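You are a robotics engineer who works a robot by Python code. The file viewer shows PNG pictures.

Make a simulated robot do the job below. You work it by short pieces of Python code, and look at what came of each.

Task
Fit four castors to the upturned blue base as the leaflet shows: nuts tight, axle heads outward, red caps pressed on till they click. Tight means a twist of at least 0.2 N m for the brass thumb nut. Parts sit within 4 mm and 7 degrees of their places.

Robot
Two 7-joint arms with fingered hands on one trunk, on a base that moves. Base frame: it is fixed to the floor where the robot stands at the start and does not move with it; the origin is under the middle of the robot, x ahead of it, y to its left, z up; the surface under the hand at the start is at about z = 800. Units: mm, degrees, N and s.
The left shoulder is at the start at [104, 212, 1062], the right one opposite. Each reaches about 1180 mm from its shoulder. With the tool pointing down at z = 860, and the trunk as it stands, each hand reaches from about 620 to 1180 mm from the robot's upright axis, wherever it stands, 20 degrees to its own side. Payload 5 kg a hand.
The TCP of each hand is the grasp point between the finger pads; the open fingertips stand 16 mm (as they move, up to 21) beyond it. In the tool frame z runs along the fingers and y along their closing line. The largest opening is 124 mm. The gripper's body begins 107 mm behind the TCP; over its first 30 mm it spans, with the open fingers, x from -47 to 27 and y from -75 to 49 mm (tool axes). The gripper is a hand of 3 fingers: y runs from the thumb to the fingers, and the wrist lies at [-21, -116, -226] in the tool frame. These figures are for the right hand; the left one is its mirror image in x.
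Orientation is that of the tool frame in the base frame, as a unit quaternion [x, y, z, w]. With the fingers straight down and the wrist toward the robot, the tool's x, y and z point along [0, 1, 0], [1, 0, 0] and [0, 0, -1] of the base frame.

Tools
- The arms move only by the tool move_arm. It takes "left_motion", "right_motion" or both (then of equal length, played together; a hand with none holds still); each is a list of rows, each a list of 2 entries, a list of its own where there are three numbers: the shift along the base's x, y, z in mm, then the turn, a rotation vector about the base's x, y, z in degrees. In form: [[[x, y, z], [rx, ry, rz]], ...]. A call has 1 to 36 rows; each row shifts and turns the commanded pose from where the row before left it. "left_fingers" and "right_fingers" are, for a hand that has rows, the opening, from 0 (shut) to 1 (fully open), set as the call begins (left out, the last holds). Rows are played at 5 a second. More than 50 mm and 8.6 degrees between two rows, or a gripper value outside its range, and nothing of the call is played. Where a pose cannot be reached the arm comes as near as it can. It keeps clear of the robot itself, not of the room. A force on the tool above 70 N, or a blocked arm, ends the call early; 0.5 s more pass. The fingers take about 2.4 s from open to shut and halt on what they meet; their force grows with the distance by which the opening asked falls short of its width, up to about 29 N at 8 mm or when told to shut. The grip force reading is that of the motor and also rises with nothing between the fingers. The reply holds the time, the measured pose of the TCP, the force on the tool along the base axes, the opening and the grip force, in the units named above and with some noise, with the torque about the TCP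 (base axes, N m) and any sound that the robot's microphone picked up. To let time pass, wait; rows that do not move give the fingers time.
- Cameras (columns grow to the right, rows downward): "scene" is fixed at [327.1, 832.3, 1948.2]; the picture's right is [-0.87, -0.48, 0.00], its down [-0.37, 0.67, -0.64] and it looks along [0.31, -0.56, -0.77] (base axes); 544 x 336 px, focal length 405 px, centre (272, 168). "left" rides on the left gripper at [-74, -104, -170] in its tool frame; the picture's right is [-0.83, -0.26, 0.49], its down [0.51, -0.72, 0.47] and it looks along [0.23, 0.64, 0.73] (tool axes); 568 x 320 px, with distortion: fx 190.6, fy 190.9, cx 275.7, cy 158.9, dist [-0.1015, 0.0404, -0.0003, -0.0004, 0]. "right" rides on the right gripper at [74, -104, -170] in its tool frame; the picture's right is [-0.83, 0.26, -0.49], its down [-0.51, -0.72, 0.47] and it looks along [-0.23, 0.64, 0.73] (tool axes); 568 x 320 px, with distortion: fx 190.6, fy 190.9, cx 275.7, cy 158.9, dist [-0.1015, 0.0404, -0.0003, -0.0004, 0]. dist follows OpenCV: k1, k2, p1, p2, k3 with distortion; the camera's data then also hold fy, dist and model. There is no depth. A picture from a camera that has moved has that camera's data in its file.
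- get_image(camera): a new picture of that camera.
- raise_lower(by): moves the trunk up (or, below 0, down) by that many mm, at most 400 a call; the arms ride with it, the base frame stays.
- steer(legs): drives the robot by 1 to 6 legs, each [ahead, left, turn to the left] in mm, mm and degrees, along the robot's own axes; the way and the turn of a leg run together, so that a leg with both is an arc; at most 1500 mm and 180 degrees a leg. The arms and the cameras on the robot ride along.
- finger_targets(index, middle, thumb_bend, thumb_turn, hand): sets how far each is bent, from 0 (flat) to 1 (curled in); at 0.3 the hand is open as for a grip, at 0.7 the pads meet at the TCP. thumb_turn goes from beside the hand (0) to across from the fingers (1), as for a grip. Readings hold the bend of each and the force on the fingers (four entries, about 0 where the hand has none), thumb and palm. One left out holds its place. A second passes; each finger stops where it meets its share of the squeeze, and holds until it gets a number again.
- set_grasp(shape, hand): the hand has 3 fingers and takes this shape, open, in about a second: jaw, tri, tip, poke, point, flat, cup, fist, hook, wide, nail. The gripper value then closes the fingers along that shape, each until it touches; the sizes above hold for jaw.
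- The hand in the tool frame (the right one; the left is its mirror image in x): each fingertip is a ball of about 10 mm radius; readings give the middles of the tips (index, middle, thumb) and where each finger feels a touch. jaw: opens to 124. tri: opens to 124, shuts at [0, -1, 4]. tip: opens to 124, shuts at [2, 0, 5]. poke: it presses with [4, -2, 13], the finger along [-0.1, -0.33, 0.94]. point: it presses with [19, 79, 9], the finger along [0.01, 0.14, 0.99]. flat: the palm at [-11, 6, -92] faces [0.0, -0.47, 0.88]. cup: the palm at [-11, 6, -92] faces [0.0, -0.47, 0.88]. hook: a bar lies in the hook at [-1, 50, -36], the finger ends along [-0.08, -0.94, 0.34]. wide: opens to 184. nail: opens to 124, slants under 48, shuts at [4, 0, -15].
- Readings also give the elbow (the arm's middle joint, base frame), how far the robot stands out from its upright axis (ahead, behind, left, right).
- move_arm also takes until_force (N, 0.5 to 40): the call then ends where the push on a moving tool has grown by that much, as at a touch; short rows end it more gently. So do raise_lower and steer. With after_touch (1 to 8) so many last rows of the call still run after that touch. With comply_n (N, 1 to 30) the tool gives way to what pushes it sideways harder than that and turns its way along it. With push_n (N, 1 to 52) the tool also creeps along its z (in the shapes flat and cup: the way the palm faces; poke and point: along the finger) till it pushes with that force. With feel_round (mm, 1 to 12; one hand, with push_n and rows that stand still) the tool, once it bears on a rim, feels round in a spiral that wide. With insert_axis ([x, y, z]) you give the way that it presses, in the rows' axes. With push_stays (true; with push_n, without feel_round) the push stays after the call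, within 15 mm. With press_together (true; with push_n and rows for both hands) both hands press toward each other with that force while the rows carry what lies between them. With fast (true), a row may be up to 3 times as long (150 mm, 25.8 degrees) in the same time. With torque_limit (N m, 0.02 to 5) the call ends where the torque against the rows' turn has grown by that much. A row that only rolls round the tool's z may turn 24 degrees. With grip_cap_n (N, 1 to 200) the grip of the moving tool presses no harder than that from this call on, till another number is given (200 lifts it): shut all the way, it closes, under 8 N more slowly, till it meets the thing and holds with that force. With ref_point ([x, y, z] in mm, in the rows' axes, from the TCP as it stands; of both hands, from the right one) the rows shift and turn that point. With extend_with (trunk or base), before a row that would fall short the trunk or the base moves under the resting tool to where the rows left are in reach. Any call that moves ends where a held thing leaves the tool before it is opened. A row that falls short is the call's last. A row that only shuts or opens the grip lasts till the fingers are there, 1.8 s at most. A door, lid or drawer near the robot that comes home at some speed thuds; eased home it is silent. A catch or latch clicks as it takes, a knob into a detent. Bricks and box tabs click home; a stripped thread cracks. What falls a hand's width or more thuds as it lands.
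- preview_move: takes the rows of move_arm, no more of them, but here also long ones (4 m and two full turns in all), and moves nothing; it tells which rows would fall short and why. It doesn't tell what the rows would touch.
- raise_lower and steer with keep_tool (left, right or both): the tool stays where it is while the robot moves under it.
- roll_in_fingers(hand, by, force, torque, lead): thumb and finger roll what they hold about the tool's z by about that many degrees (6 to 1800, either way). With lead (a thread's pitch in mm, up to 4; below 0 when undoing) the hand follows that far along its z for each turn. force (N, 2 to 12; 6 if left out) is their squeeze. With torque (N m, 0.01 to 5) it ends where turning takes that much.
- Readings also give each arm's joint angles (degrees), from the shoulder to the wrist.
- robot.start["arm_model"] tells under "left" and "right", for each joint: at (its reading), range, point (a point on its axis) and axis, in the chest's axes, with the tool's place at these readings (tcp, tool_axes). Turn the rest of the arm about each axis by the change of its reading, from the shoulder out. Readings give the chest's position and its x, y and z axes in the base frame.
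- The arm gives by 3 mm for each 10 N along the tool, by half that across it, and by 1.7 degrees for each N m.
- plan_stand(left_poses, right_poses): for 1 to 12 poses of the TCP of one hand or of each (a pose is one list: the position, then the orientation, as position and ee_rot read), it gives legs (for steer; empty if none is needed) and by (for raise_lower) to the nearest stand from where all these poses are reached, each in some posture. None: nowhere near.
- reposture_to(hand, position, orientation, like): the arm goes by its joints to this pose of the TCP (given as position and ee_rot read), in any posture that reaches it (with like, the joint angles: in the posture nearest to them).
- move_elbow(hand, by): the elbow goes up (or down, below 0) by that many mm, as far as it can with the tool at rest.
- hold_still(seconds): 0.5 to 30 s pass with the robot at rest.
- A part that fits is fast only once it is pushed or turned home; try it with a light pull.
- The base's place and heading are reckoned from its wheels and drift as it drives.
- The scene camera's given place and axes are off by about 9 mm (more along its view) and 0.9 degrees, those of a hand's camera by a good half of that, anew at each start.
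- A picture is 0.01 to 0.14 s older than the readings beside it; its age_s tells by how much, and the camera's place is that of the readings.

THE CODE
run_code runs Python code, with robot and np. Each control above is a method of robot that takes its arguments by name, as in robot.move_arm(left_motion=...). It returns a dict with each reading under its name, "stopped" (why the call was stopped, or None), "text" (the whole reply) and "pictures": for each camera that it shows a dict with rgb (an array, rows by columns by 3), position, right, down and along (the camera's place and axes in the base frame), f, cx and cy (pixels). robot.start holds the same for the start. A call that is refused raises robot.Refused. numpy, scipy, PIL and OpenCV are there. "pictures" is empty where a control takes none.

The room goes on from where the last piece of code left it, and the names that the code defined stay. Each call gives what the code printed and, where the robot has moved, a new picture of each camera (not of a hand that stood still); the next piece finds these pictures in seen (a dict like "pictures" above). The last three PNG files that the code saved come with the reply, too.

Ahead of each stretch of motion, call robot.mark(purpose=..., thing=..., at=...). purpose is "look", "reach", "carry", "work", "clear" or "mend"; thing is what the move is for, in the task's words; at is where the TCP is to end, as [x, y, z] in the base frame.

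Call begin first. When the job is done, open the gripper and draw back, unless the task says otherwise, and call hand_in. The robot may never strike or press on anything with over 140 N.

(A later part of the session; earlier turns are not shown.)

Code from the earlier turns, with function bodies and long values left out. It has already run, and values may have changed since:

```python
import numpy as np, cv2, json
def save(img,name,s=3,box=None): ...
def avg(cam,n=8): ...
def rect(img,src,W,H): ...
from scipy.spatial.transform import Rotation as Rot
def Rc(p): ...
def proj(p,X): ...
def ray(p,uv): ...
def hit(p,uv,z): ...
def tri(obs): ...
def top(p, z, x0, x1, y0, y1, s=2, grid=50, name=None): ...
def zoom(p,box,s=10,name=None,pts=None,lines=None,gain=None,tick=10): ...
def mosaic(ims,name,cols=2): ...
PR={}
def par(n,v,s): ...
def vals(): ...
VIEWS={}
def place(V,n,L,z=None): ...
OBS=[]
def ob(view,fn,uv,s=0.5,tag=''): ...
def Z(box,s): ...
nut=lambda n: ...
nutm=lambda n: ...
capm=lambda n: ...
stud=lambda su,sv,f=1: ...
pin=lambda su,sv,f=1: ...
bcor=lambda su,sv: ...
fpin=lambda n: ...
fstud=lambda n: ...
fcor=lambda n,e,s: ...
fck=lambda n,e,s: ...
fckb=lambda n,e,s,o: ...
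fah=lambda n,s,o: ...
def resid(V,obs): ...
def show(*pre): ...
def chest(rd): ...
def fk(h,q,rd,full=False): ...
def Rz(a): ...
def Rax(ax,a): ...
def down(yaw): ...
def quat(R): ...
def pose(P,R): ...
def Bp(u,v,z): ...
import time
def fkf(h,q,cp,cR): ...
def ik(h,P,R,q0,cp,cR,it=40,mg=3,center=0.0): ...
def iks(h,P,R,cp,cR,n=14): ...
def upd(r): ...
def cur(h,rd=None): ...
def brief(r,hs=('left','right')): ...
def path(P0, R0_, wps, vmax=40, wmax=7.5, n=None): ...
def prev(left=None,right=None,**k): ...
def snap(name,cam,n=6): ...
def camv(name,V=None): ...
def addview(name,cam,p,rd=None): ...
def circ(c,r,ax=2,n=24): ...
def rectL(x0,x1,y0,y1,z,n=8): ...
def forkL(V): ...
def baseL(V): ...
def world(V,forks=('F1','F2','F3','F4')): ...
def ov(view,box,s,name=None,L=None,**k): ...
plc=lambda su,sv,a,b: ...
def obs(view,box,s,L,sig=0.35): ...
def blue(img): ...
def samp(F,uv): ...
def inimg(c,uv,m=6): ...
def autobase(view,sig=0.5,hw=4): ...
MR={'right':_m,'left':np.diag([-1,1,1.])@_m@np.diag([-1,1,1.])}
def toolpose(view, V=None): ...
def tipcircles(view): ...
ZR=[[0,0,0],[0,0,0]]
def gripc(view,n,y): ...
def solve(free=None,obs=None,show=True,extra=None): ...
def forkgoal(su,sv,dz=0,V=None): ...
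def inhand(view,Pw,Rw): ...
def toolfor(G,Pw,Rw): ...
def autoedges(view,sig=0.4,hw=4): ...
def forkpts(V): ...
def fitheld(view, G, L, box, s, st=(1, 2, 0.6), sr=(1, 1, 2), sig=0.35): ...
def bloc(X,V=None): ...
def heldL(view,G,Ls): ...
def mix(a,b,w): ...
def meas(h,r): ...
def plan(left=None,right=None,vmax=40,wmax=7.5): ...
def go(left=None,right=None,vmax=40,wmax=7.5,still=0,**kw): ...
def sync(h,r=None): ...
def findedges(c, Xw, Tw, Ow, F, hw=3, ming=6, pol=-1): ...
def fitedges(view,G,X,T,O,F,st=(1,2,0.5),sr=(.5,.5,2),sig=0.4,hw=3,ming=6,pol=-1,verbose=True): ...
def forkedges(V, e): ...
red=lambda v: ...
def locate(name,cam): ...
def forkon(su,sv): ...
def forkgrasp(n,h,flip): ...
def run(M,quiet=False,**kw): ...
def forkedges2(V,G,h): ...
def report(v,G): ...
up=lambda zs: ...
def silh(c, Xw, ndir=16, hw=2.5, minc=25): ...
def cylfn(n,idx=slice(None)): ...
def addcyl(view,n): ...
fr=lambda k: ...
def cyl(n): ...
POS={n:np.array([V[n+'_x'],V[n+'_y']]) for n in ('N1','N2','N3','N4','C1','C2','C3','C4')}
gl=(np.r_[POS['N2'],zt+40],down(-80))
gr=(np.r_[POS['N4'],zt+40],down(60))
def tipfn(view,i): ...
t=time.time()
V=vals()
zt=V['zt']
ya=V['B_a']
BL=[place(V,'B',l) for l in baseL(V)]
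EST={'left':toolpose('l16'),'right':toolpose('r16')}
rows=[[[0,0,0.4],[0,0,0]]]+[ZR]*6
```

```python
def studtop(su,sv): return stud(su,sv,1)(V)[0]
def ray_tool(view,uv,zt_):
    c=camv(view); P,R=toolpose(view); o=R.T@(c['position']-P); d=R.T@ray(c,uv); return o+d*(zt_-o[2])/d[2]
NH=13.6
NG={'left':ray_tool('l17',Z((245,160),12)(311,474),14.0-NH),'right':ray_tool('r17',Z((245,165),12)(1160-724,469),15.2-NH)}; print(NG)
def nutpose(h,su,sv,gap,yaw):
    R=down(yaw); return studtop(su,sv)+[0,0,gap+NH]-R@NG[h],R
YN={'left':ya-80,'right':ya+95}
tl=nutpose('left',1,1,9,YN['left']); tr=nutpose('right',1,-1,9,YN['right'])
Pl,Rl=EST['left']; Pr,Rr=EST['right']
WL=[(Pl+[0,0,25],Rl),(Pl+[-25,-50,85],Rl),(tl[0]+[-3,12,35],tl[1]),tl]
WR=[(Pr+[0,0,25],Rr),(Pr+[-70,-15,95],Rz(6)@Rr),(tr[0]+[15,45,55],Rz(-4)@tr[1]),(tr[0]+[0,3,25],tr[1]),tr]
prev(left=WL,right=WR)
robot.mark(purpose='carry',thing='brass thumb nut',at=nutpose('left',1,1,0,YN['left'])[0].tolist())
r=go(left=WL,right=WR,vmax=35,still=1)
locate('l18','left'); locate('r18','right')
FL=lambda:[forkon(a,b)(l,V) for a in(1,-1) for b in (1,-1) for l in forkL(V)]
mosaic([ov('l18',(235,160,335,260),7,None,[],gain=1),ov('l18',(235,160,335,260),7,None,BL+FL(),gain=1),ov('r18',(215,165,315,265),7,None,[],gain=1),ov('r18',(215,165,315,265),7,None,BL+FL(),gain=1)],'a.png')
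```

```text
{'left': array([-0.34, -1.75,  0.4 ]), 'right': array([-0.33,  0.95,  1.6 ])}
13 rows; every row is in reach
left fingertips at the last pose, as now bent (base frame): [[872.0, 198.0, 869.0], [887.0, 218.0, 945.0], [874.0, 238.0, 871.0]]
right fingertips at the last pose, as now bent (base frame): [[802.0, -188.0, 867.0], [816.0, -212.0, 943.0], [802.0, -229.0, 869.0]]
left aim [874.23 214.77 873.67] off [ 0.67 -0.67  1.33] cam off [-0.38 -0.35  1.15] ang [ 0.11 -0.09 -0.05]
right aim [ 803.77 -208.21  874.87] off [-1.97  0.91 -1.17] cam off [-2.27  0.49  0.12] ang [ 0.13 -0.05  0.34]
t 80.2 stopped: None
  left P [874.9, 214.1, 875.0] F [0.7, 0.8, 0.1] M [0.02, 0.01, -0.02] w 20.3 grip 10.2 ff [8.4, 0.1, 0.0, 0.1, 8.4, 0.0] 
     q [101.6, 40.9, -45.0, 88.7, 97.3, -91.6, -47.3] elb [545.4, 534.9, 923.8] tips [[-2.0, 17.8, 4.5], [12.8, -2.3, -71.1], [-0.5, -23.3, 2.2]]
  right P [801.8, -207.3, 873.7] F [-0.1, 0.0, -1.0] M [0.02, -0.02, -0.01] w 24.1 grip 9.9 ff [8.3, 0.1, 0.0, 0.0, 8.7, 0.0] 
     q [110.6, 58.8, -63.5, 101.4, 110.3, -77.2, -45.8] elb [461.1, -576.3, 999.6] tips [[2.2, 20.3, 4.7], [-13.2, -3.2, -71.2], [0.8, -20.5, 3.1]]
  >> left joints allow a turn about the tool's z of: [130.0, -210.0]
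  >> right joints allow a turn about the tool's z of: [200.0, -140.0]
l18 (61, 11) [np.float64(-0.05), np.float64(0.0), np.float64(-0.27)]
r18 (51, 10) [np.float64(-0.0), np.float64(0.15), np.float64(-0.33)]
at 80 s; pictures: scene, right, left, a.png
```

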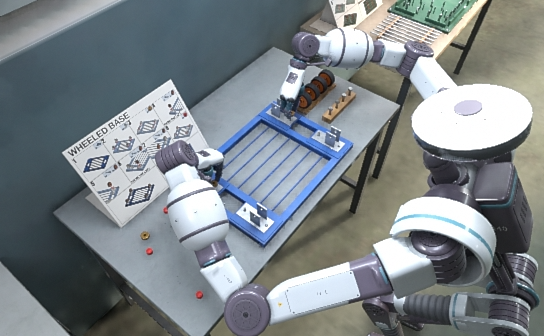

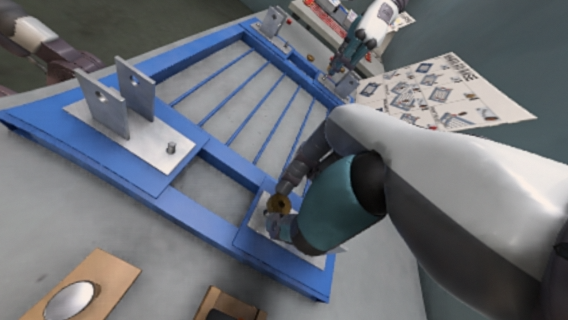

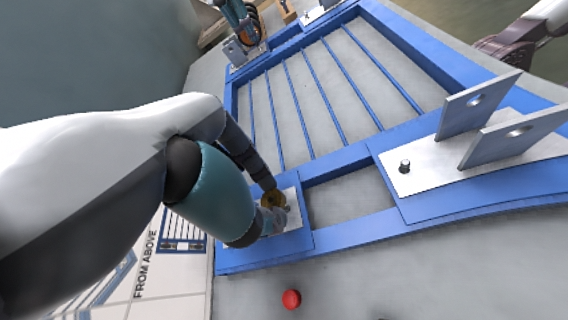

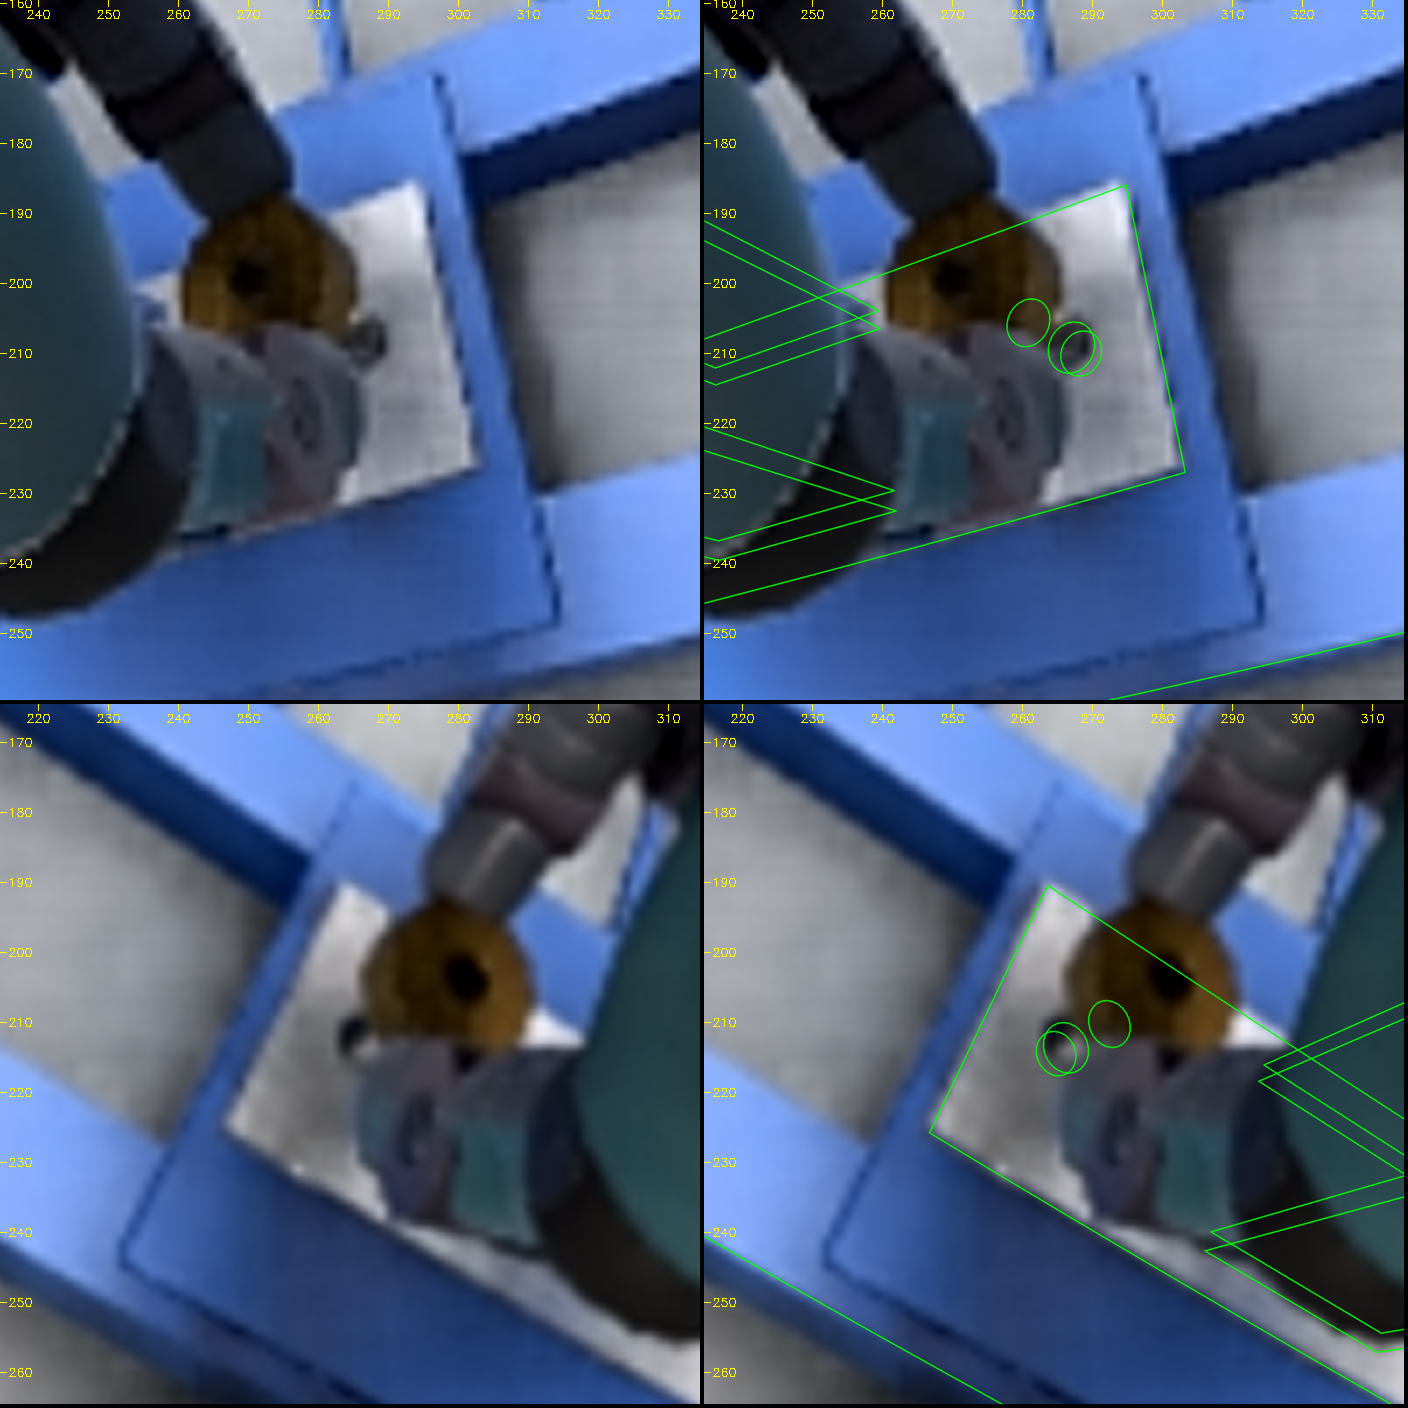

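```python
EST={'left':toolpose('l18'),'right':toolpose('r18')}
for h,sv in (('left',1),('right',-1)):
    P,R=EST[h]; print(bloc(P+R@NG[h]),bloc(studtop(1,sv)))
r=go(left=[nutpose('left',1,1,3,YN['left']),nutpose('left',1,1,-10,YN['left'])],vmax=1.6,until_force=3.5)
locate('l19','left'); P,R=toolpose('l19'); print('nut top',bloc(P+R@NG['left']),'engaged',studtop(1,1)[2]+NH-(P+R@NG['left'])[2])
mosaic([ov('l19',(245,170,305,235),11,None,[],gain=1),ov('l19',(245,170,305,235),11,None,BL,gain=1)],'a.png')
```

```text
[ 66.76 214.48  71.43] [ 67.13 214.75  47.45]
[  64.8  -214.99   70.32] [  67.13 -214.75   47.45]
left aim [874.23 214.77 854.67] off [-0.03 -0.07  0.43] cam off [-0.12  0.73  0.27] ang [ 0.11 -0.03 -0.15]
t 83.3 stopped: None
  left P [874.2, 214.7, 855.1] F [-0.8, -0.6, 0.7] M [-0.04, -0.03, -0.01] w 20.5 grip 9.6 ff [9.2, 0.1, 0.0, 0.0, 9.0, 0.0] 
     q [100.0, 40.9, -45.1, 88.7, 96.5, -90.5, -48.4] elb [540.1, 534.0, 911.2] tips [[-3.2, 17.0, 5.4], [12.8, -2.3, -71.1], [-1.3, -23.0, 3.2]]
  >> left joints allow a turn about the tool's z of: [130.0, -210.0]
l19 (57, 11) [np.float64(-0.6), np.float64(0.04), np.float64(0.77)]
nut top [ 67.81 215.02  51.06] engaged 9.99026372704418
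at 83 s; pictures: scene, left, a.png
```

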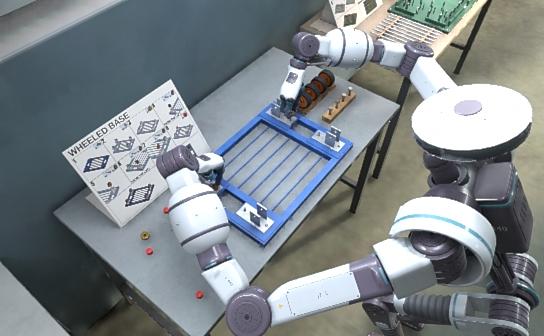

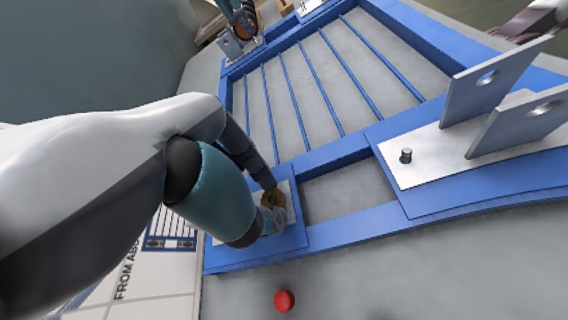

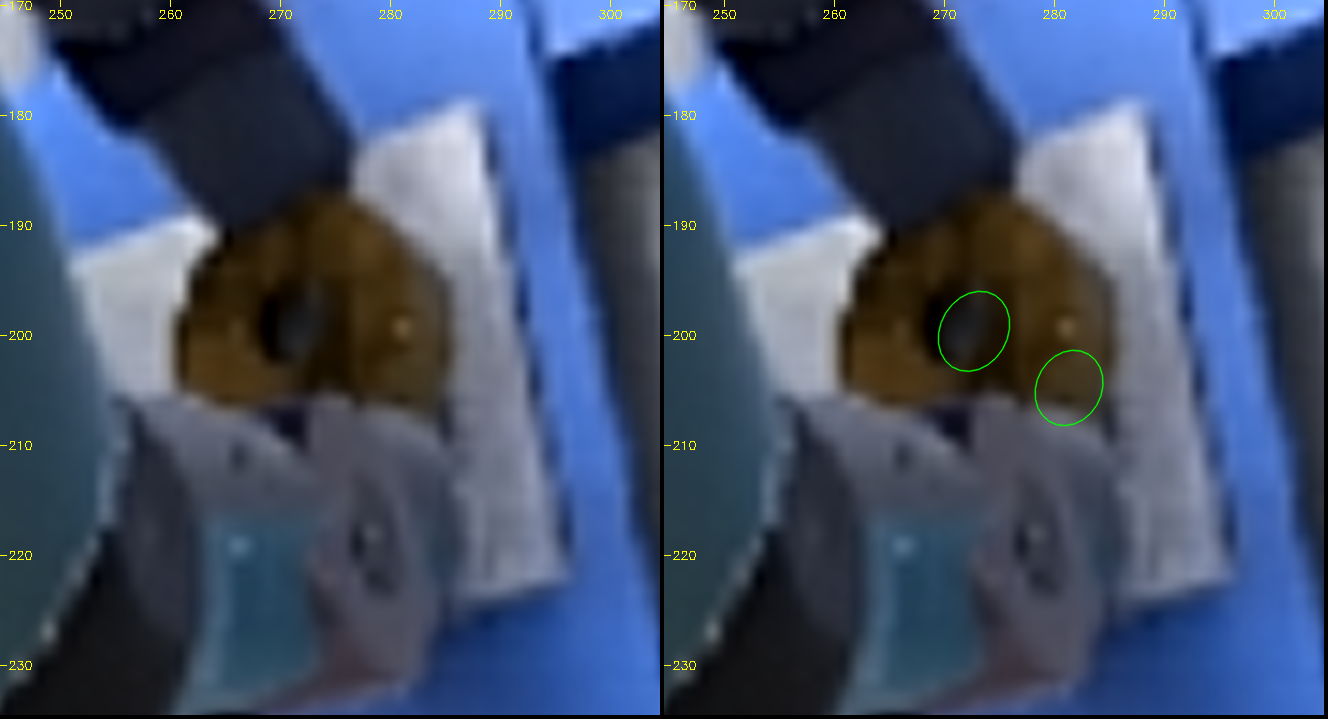

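```python
r=run({'left_motion':up([-0.8]*8)},until_force=3)
locate('l20','left'); P,R=toolpose('l20'); print('nut top',bloc(P+R@NG['left']),'engaged',studtop(1,1)[2]+NH-(P+R@NG['left'])[2])
mosaic([ov('l20',(245,170,305,235),11,None,[],gain=1),ov('l20',(245,170,305,235),11,None,BL,gain=1)],'a.png')
```

```text
left aim [874.2  214.95 848.33] off [-0.1  -0.35  6.67] cam off [-0.18  0.47  6.39] ang [ 0.09 -0.02 -0.11]
t 84.6 stopped: stopped in row 4 (left hand): the force on the tool changed by as much as was asked; the commanded pose now lies on the row's line, as far along as the tool got
  left P [874.1, 214.6, 855.0] F [0.0, 1.0, 0.9] M [-0.01, 0.0, 0.0] w 20.4 grip 9.6 ff [9.1, 0.0, 0.0, 0.0, 9.3, 0.0] 
     q [100.0, 40.9, -45.1, 88.7, 96.5, -90.5, -48.3] elb [540.1, 534.0, 911.2] tips [[-3.2, 17.0, 5.4], [12.8, -2.3, -71.1], [-1.3, -23.0, 3.2]]
  >> left joints allow a turn about the tool's z of: [130.0, -210.0]
  >> stopped in row 4 (left hand): the force on the tool changed by as much as was asked; the commanded pose now lies on the row's line, as far along as the tool got
l20 (56, 11) [np.float64(-0.61), np.float64(0.0), np.float64(0.73)]
nut top [ 67.69 214.92  50.9 ] engaged 10.14992359338703
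at 85 s; pictures: scene, a.png
```

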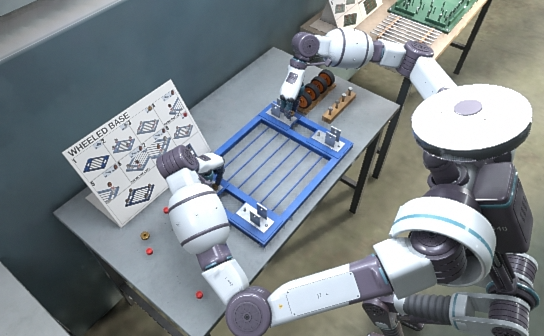

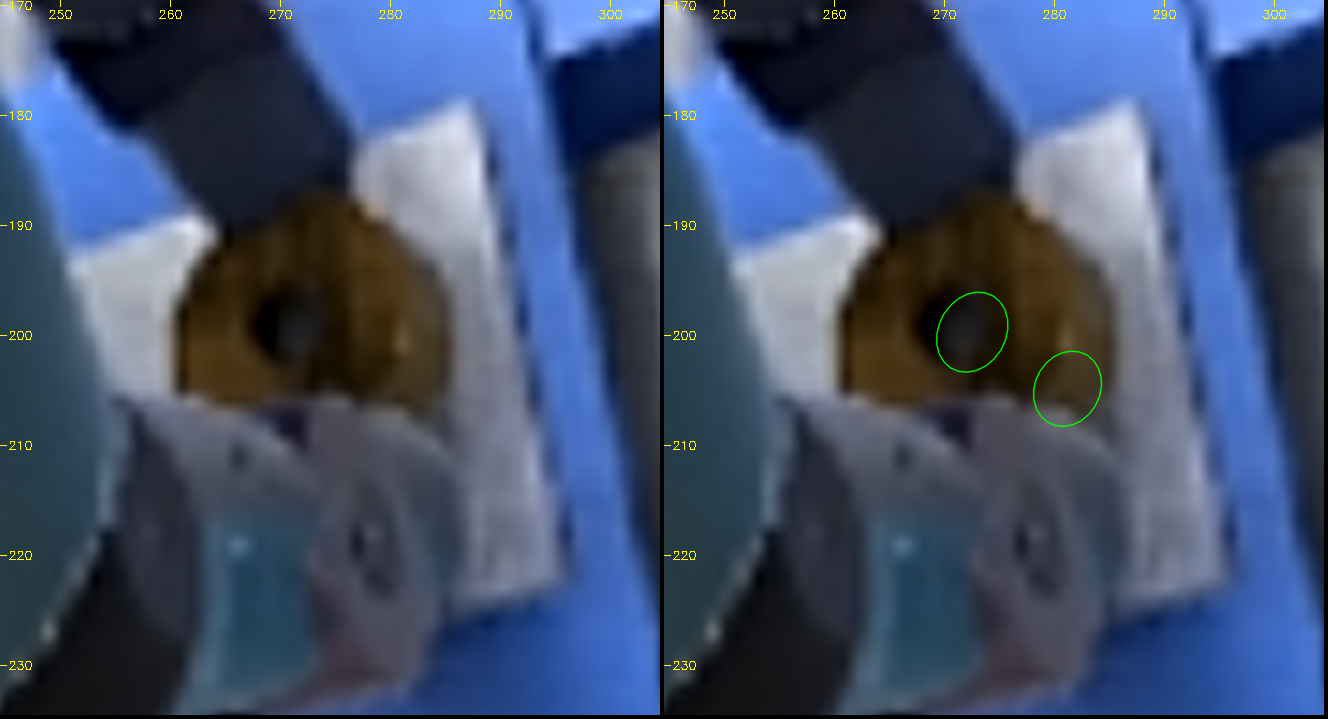

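```python
robot.mark(purpose='work',thing='brass thumb nut',at=(EST['left'][0]-[0,0,5]).tolist())
r=upd(robot.roll_in_fingers(hand='left',by=400,force=7,torque=0.3,lead=1.25)); brief(r,['left']); print({k:v for k,v in r.items() if k not in robot.start})
locate('l21','left'); P,R=toolpose('l21'); print(P,bloc(P))
mosaic([ov('l21',(245,170,305,235),11,None,[],gain=1),ov('l21',(245,170,305,235),11,None,BL,gain=1)],'a.png')
```

```text
t 107.0 stopped: None
  left P [875.7, 214.8, 851.5] F [0.7, -0.4, -0.1] M [-0.04, 0.01, 0.0] w 32.3 grip 0.1 ff [0.0, 0.1, 0.0, 0.1, 0.0, 0.0] 
     q [99.8, 40.9, -45.1, 88.7, 96.4, -90.4, -48.4] elb [537.7, 537.4, 912.4] tips [[-4.5, 23.4, 4.8], [12.6, -3.5, -61.6], [-1.1, -26.6, 3.0]]
  >> fingers rolled: 398.0
  >> strokes: 11
{'right_touch': [[1.6, 13.4, 4.5], None, [3.0, -13.8, 3.8]], 'fingers rolled': 398.0, 'strokes': 11}
l21 (53, 9) [np.float64(-0.06), np.float64(-0.9), np.float64(-0.09)]
[874.95 214.46 852.48] [ 68.53 212.89  49.27]
at 107 s; pictures: scene, left, a.png
```

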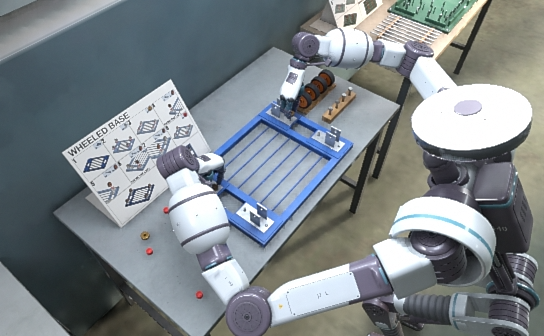

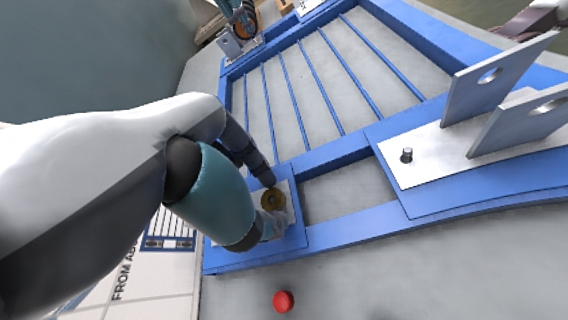

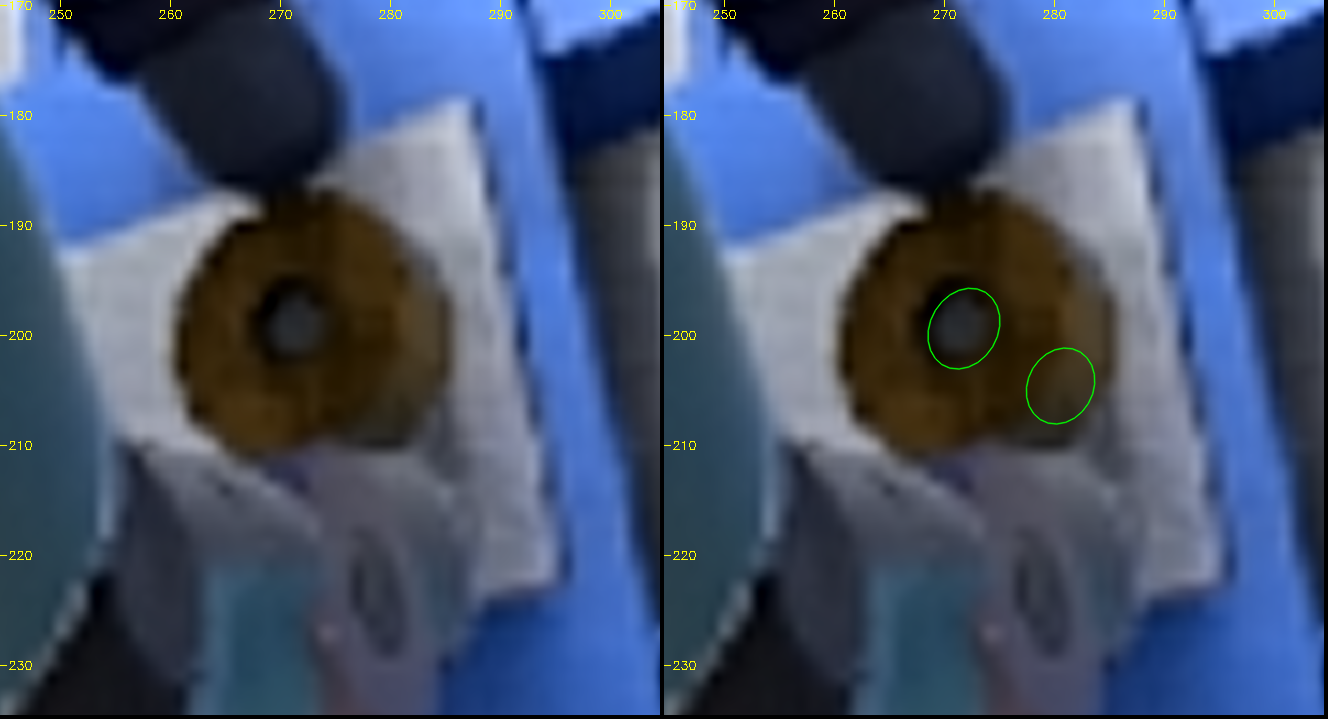

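```python
r=upd(robot.roll_in_fingers(hand='left',by=1500,force=7,torque=0.3,lead=1.25)); brief(r,['left'])
locate('l22','left'); P,R=toolpose('l22'); print(P,bloc(P))
mosaic([ov('l22',(245,170,305,235),11,None,[],gain=1),ov('l22',(245,170,305,235),11,None,BL,gain=1)],'a.png')
```

```text
t 168.6 stopped: None
  left P [875.0, 214.1, 851.9] F [0.5, -0.5, -0.6] M [-0.01, -0.04, 0.0] w 17.9 grip 0.1 ff [0.0, 0.0, 0.0, 0.1, 0.1, 0.0] 
     q [99.8, 40.9, -45.1, 88.7, 96.4, -90.4, -48.4] elb [537.7, 537.4, 912.4] tips [[-12.3, 21.0, 5.1], [12.7, -4.4, -60.9], [10.3, -23.0, 5.3]]
  >> fingers rolled: 1157.0
  >> strokes: 30
l22 (55, 9) [np.float64(-0.09), np.float64(-0.12), np.float64(0.18)]
[875.18 214.45 851.43] [ 68.76 212.92  48.21]
at 169 s; pictures: scene, left, a.png
```

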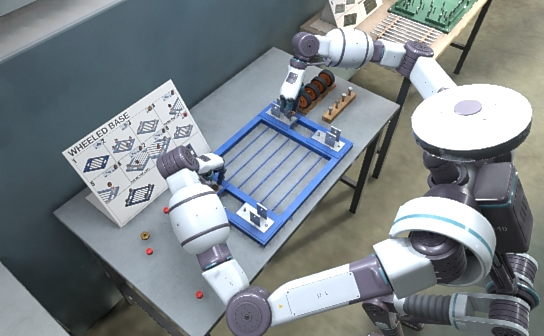

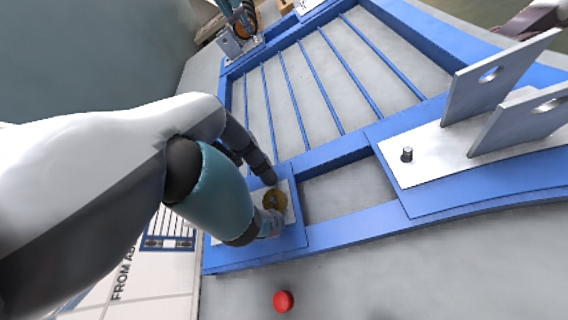

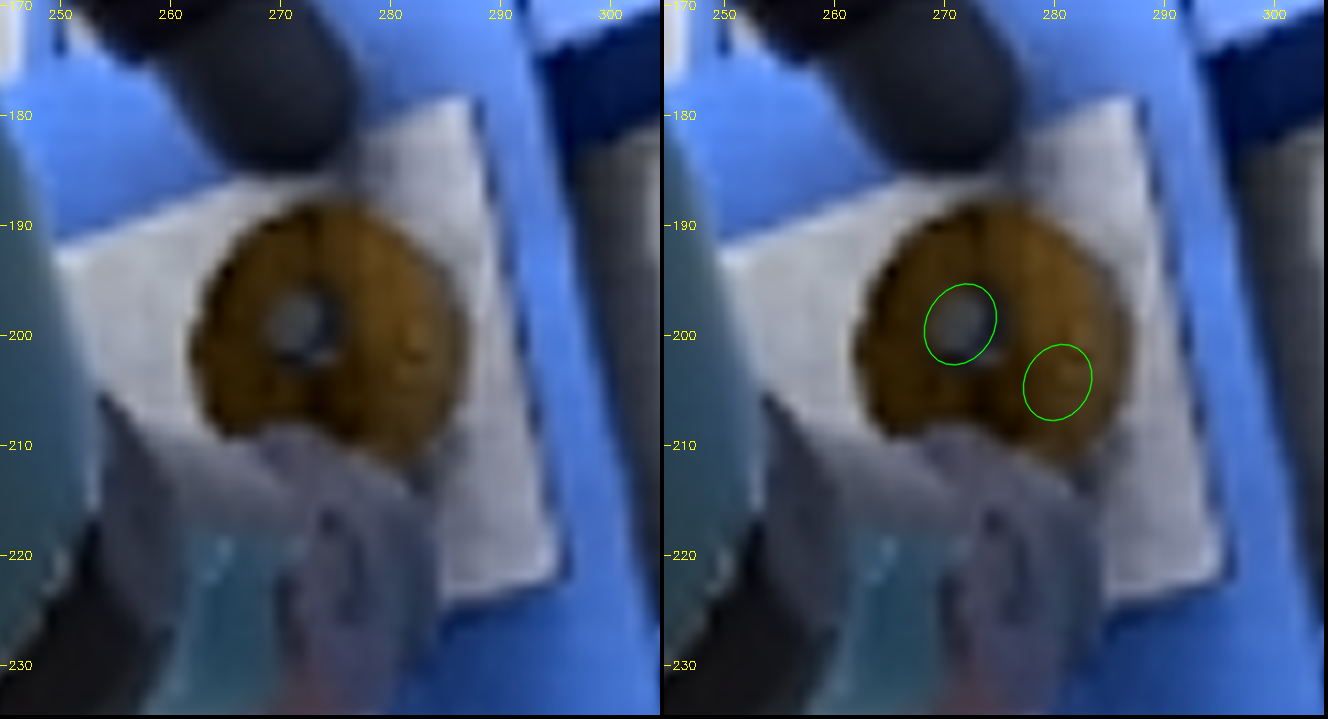

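```python
r=upd(robot.roll_in_fingers(hand='left',by=500,force=9,torque=0.3,lead=1.25)); brief(r,['left'])
locate('l23','left'); P,R=toolpose('l23'); print(P,bloc(P),np.degrees(Rot.from_matrix(R@down(YN['left']).T).as_rotvec()))
mosaic([ov('l23',(245,170,305,235),11,None,[],gain=1),ov('l23',(245,170,305,235),11,None,BL,gain=1)],'a.png')
```

```text
t 195.2 stopped: None
  left P [874.5, 214.5, 853.8] F [1.0, -0.9, 1.0] M [0.02, -0.01, 0.03] w 28.1 grip 0.1 ff [0.0, 0.0, 0.0, 0.0, 0.0, 0.0] 
     q [99.8, 40.8, -44.9, 88.6, 96.6, -90.5, -48.1] elb [537.8, 536.0, 914.1] tips [[-4.0, 23.2, 4.6], [12.7, -4.4, -60.9], [3.7, -25.6, 4.2]]
  >> fingers rolled: 498.0
  >> strokes: 12
l23 (57, 10) [np.float64(0.36), np.float64(-0.08), np.float64(0.15)]
[874.89 214.25 853.13] [ 68.51 212.67  49.92] [-0.17  0.32  0.2 ]
at 195 s; pictures: scene, a.png
```

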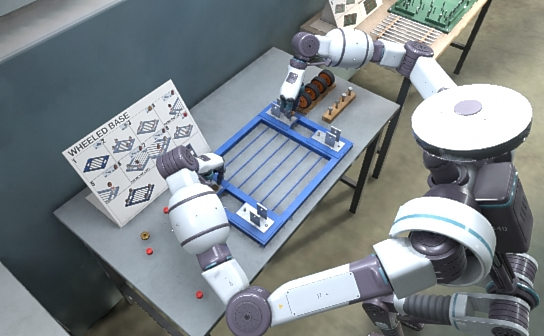

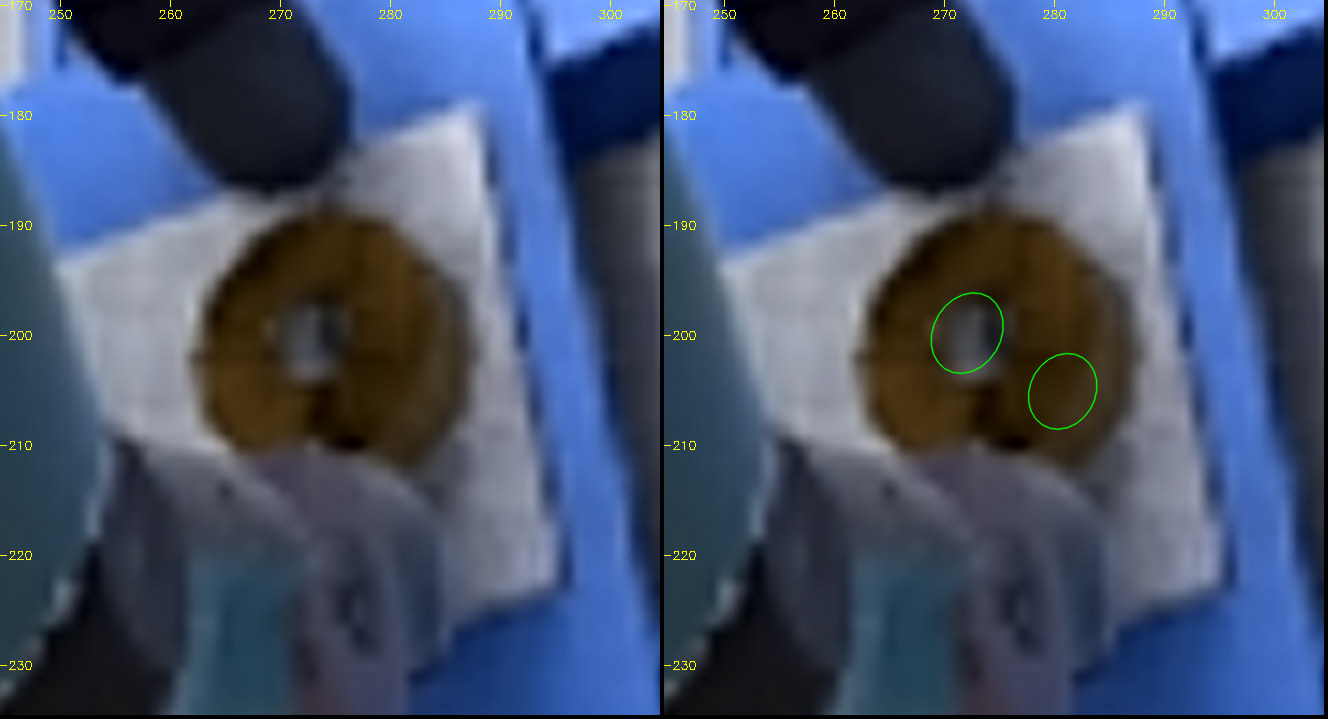

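```python
EST['left']=toolpose('l23')
P,R=EST['left']; d=studtop(1,1)-(P+R@np.array([-0.5,-1,0])); d[2]=0; print(d)
r=run({'left_motion':[[d.tolist(),[0,0,0]]]+up([-0.8]*8)},until_force=3,left_fingers=0.3)
print(bloc(EST['left'][0]))
r=run({'left_motion':[[[0,0,0.3],[0,0,0]]]+[ZR]*7},left_fingers=0.0,grip_cap_n=29); print(r.get('left_touch'))
r=run({'left_motion':[[[0,0,0],[0,0,-3]]]*13},torque_limit=0.3)
```

```text
[-0.51  1.28  0.  ]
left aim [874.38 215.53 846.73] off [-1.58  0.17  0.37] cam off [-0.08  1.4   0.56] ang [-0.01 -0.07  0.12]
t 197.4 stopped: None
  left P [872.8, 215.7, 847.1] F [-0.3, 0.3, 0.8] M [0.0, -0.01, -0.03] w 36.2 grip 0.1 ff [0.5, 0.0, 0.0, 0.1, 0.2, 0.1] 
     q [99.1, 41.1, -44.9, 88.8, 96.4, -90.1, -48.4] elb [536.1, 537.7, 909.5] tips [[-0.9, 27.9, 5.6], [13.7, -4.7, -56.6], [-0.2, -28.7, 4.9]]
  >> left joints allow a turn about the tool's z of: [130.0, -210.0]
[ 67.72 214.2   43.66]
left aim [874.36 215.88 847.17] off [-0.96 -0.58 -0.87] cam off [-1.53 -0.26  1.32] ang [-0.23 -0.05 -0.34]
t 199.3 stopped: None
  left P [873.4, 215.3, 846.3] F [0.9, -0.8, 2.8] M [-0.16, -0.01, -0.11] w 25.1 grip 28.8 ff [26.5, 0.1, 0.0, 0.1, 23.3, 0.1] 
     q [99.1, 41.0, -44.8, 88.7, 96.6, -90.2, -48.7] elb [537.0, 535.8, 908.4] tips [[-0.6, 25.0, 5.9], [12.8, -4.0, -70.3], [0.2, -24.6, 2.4]]
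  >> left joints allow a turn about the tool's z of: [130.0, -210.0]
[[4.6, 25.7, 15.2], None, [-3.0, -26.3, 14.2]]
left aim [873.98 215.81 847.5 ] off [ 0.82  0.89 -0.  ] cam off [ 0.73 -0.28  0.22] ang [-0.18 -0.02 29.3 ]
t 200.9 stopped: stopped in row 4 (left hand): the torque grew by the amount asked; the commanded pose is now the measured one
  left P [874.8, 216.7, 847.5] F [-0.7, 0.1, 1.0] M [0.0, -0.01, 0.11] w 25.0 grip 29.5 ff [24.6, 0.0, 0.0, 0.0, 23.4, 0.0] 
     q [100.4, 38.9, -45.2, 85.0, 99.2, -95.4, -57.6] elb [552.2, 521.9, 910.3] tips [[-1.2, 24.0, 6.4], [12.1, -3.8, -71.5], [-3.9, -24.7, 4.3]]
  >> left joints allow a turn about the tool's z of: [120.0, -220.0]
  >> stopped in row 4 (left hand): the torque grew by the amount asked; the commanded pose is now the measured one
at 201 s; pictures: scene, left
```

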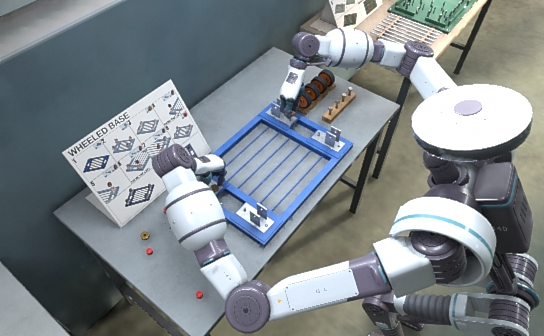

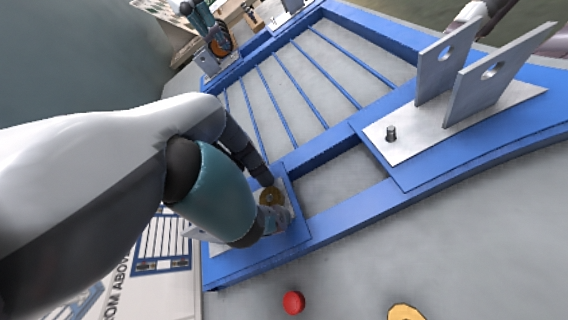

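```python
robot.mark(purpose='mend',thing='brass thumb nut',at=[874,215,851])
locate('l24','left'); EST['left']=toolpose('l24'); print(bloc(EST['left'][0]))
a=ov('l24',(245,170,305,235),11,None,[],gain=1)
R=down(ya-72); P=studtop(1,1)-R@np.array([-0.5,-0.5,0]); P[2]=851.5
M=path(*EST['left'],[(P,R)],vmax=2,wmax=6)
r=run({'left_motion':[ZR]*2+M},left_fingers=0.3)
r=run({'left_motion':[ZR]*7},left_fingers=0.0,grip_cap_n=29); print(r.get('left_touch'))
locate('l25','left'); print(bloc(toolpose('l25')[0]))
mosaic([a,ov('l25',(245,170,305,235),11,None,[],gain=1)],'a.png')
```

```text
l24 (49, 10) [np.float64(0.77), np.float64(-0.01), np.float64(0.07)]
[ 67.41 214.05  44.04]
left aim [874.44 216.1  851.5 ] off [ 0.76  1.   -0.3 ] cam off [ 1.59  1.09 -0.12] ang [-0.01  0.09  0.03]
t 203.4 stopped: None
  left P [875.2, 217.1, 851.2] F [-0.3, 0.4, 0.9] M [-0.02, -0.01, 0.0] w 37.0 grip 0.0 ff [0.1, 0.0, 0.1, 0.0, 0.1, 0.1] 
     q [98.1, 42.2, -43.8, 91.8, 93.1, -87.1, -40.6] elb [526.9, 547.6, 908.6] tips [[-0.7, 28.8, 4.7], [12.9, -4.7, -56.3], [0.2, -29.6, 2.2]]
  >> left joints allow a turn about the tool's z of: [130.0, -200.0]
left aim [874.83 216.38 851.47] off [-2.93 -2.38  6.63] cam off [-3.17 -2.79  5.61] ang [-0.18  0.18 -0.31]
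t 206.0 stopped: None
  left P [871.9, 214.0, 858.1] F [-5.9, -3.1, 10.5] M [-0.11, 0.23, -0.08] w 12.6 grip 28.8 ff [43.4, 0.0, 0.1, 0.1, 29.6, 0.1] 
     q [98.4, 42.1, -43.7, 91.8, 93.6, -87.5, -40.4] elb [529.1, 547.2, 904.9] tips [[-5.5, 9.4, 3.1], [13.3, -2.6, -71.1], [-1.7, -13.2, 0.9]]
  >> left joints allow a turn about the tool's z of: [130.0, -200.0]
[[-2.1, 8.9, 12.9], None, [0.3, -15.9, 12.1]]
l25 (60, 10) [np.float64(-0.25), np.float64(0.03), np.float64(-0.29)]
[ 65.55 211.66  54.2 ]
at 206 s; pictures: scene, right, left, a.png
```

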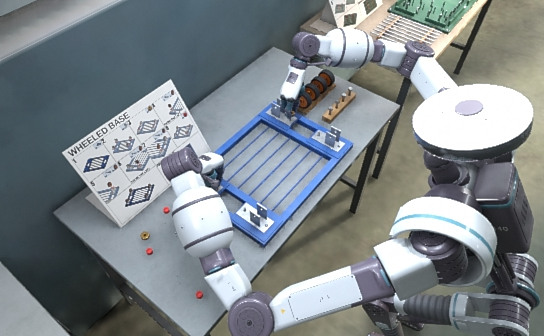

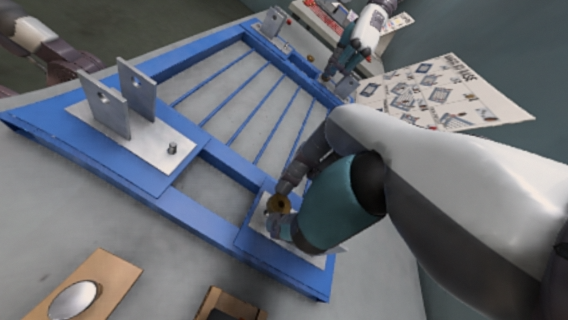

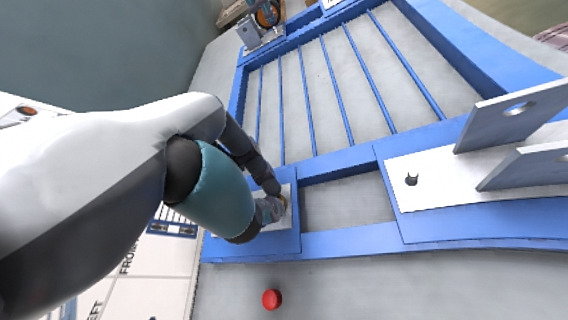

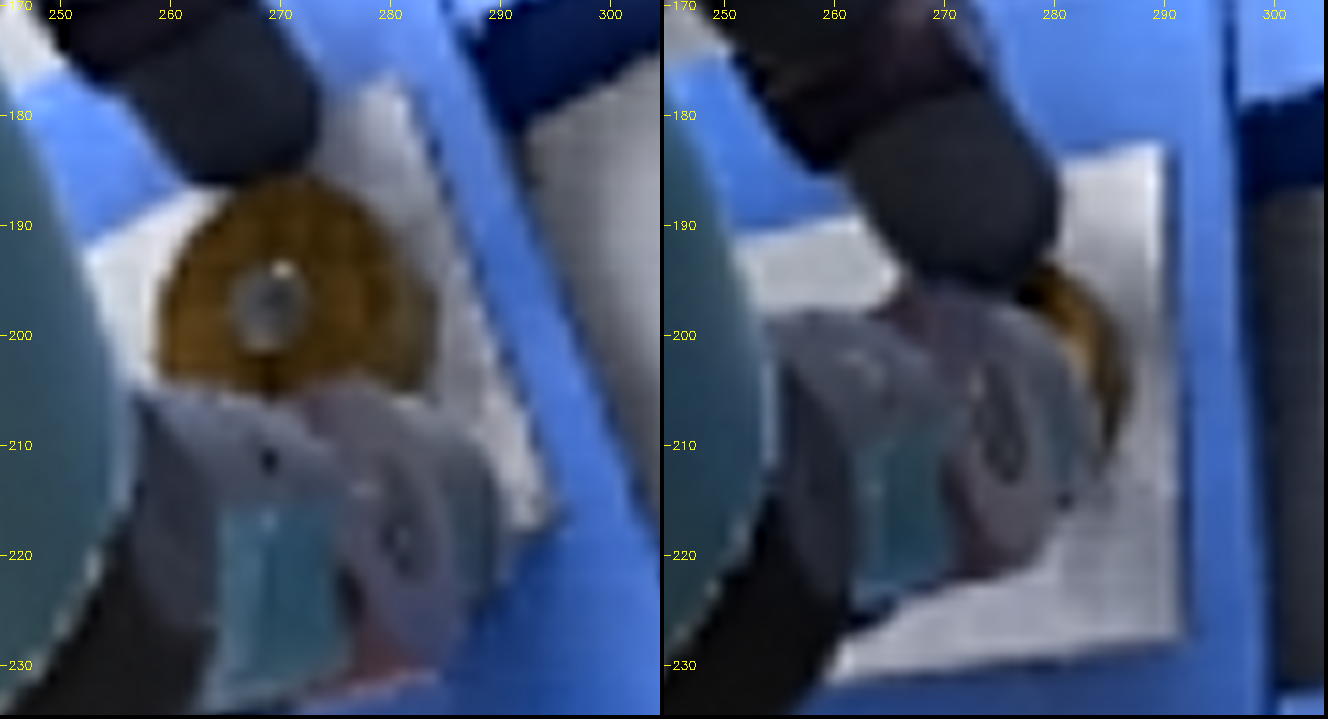

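```python
# shift the world 2.2 mm down, and both hand cameras with it (along the tool's z)
dzs=2.2
PR['zt'][0]-=dzs
for h in ('left','right'):
    t=MR[h]@np.array([0,0,dzs])
    for i in range(3): PR[f'{h}_t{i}'][0]+=t[i]
t=Rc(VIEWS['s0']['p'])@np.array([0,0,-dzs])
for i in range(3): PR[f'scene_t{i}'][0]+=t[i]
V=vals(); zt=V['zt']; BL=[place(V,'B',l) for l in baseL(V)]
NG={'left':ray_tool('l17',Z((245,160),12)(311,474),16.2-NH),'right':ray_tool('r17',Z((245,165),12)(1160-724,469),17.4-NH)}; print(NG)
EST['left']=(np.array([874.8,216.4,851.5]),down(ya-72))
r=run({'left_motion':[ZR]*4},left_fingers=0.245)
locate('l26','left'); EST['left']=toolpose('l26'); P,R=EST['left']; print(P,R.T@(studtop(1,1)-P))
tips=np.array(r['left_fingertips']); mid=(tips[0]+tips[2])/2; d=studtop(1,1)-(P+R@mid); d[2]=0; print(mid,d)
r=run({'left_motion':[[d.tolist(),[0,0,0]]]+up([-0.8]*9)},until_force=2.5); print(r.get('left_touch'))
locate('l27','left'); print(toolpose('l27')[0])
ov('l27',(245,170,305,235),11,'a.png',BL+tipcircles('l27'),gain=1);
```

```text
{'left': array([-0.34, -1.75,  2.6 ]), 'right': array([-0.33,  0.95,  3.8 ])}
left aim [874.8 216.4 851.5] off [-3.2 -2.6  6.7] cam off [-3.65 -2.55  5.92] ang [-0.44  0.52 -0.47]
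t 208.3 stopped: None
  left P [871.6, 213.8, 858.2] F [0.0, 0.6, 0.5] M [0.03, 0.0, 0.06] w 31.5 grip 0.0 ff [0.0, 0.0, 0.0, 0.1, 0.0, 0.0] 
     q [98.4, 42.1, -43.5, 91.8, 93.8, -87.7, -40.3] elb [529.1, 547.2, 904.9] tips [[-2.0, 25.0, 4.0], [12.9, -4.3, -56.3], [-0.2, -26.8, 3.8]]
  >> left joints allow a turn about the tool's z of: [130.0, -200.0]
l26 (61, 10) [np.float64(-0.3), np.float64(-0.12), np.float64(0.29)]
[871.51 213.62 857.4 ] [ 2.83 -2.59  8.89]
[-1.1 -0.9  3.9] [3.61 2.2  0.  ]
left aim [875.12 215.82 850.2 ] off [ 2.98  2.78 -0.8 ] cam off [ 3.33  3.71 -1.14] ang [ 0.27 -0.52  0.  ]
t 210.4 stopped: stopped in row 8 (left hand): the force on the tool changed by as much as was asked; the commanded pose now lies on the row's line, as far along as the tool got
  left P [878.1, 218.6, 849.4] F [-0.5, -0.3, 0.0] M [-0.01, 0.0, 0.02] w 31.3 grip 0.1 ff [0.5, 0.2, 0.1, 0.1, 0.0, 0.0] 
     q [98.1, 42.0, -43.6, 90.8, 93.2, -87.3, -41.7] elb [527.4, 542.2, 903.7] tips [[-2.0, 25.0, 4.0], [14.0, -4.1, -55.6], [-0.2, -26.8, 3.8]]
  >> left joints allow a turn about the tool's z of: [130.0, -200.0]
  >> stopped in row 8 (left hand): the force on the tool changed by as much as was asked; the commanded pose now lies on the row's line, as far along as the tool got
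[[-5.7, 27.6, 16.8], None, None]
l27 (56, 9) [np.float64(-0.09), np.float64(-0.86), np.float64(0.23)]
[878.25 218.6  849.39]
at 210 s; pictures: scene, left, a.png
```

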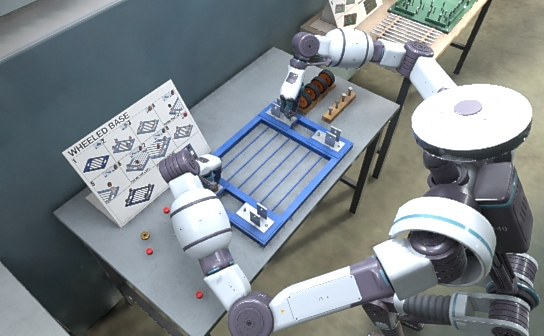

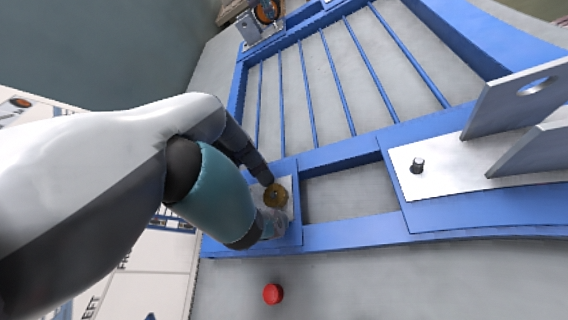

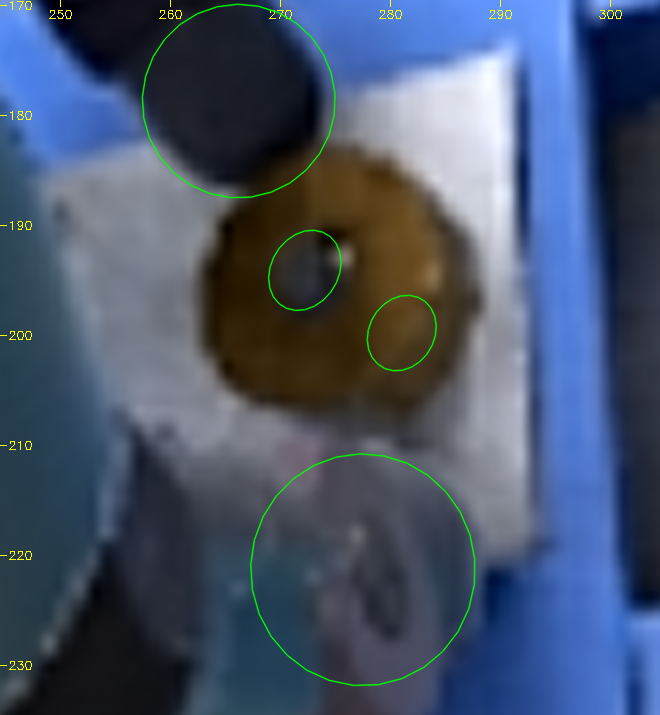

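```python
EST['left']=toolpose('l27'); P,R=EST['left']
R2=down(ya-72)@Rax([1,0,0],-2.5); P2=studtop(1,1)-R2@np.array([-1,-1,4]); P2[2]=P[2]+0.3
r=run({'left_motion':path(P,R,[(P2,R2)],vmax=2.5,wmax=2)})
r=run({'left_motion':[ZR]*8},left_fingers=0.0,grip_cap_n=20,push_n=3); print(r.get('left_touch'))
locate('l28','left'); print(toolpose('l28')[0])
ov('l28',(245,170,305,235),11,'a.png',BL+tipcircles('l28'),gain=1);
```

```text
left aim [874.98 215.86 849.69] off [-1.38  0.14 -1.99] cam off [-0.42 -0.13 -0.9 ] ang [ 0.29 -0.33  0.21]
t 211.5 stopped: None
  left P [873.6, 216.0, 847.7] F [0.0, -0.4, 0.1] M [0.01, -0.02, 0.0] w 29.9 grip 0.1 ff [0.0, 0.1, 0.0, 0.0, 0.4, 0.0] 
     q [96.5, 42.6, -42.4, 92.2, 93.9, -85.4, -41.4] elb [522.0, 547.0, 896.9] tips [[-0.9, 24.8, 4.4], [12.4, -3.7, -57.7], [-0.2, -26.8, 3.8]]
  >> left joints allow a turn about the tool's z of: [130.0, -200.0]
left aim [874.87 215.82 849.47] off [-1.47 -0.02 -1.77] cam off [-0.59 -1.34 -1.67] ang [ 0.23 -0.01  0.05]
t 214.1 stopped: None
  left P [873.4, 215.8, 847.7] F [-0.3, -0.2, 2.8] M [0.13, -0.01, -0.05] w 20.0 grip 20.3 ff [20.8, 0.0, 0.0, 0.0, 17.8, 0.0] 
     q [96.6, 42.6, -42.5, 92.1, 93.8, -85.6, -41.4] elb [520.8, 546.4, 896.5] tips [[-2.7, 17.1, 4.7], [13.7, -3.9, -70.3], [1.1, -26.1, 3.6]]
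  >> left joints allow a turn about the tool's z of: [130.0, -200.0]
[[-2.0, 13.1, 7.4], None, [-4.2, -30.2, 16.5]]
l28 (59, 10) [np.float64(0.03), np.float64(0.15), np.float64(-0.27)]
[874.29 214.84 847.9 ]
at 214 s; pictures: scene, left, a.png
```

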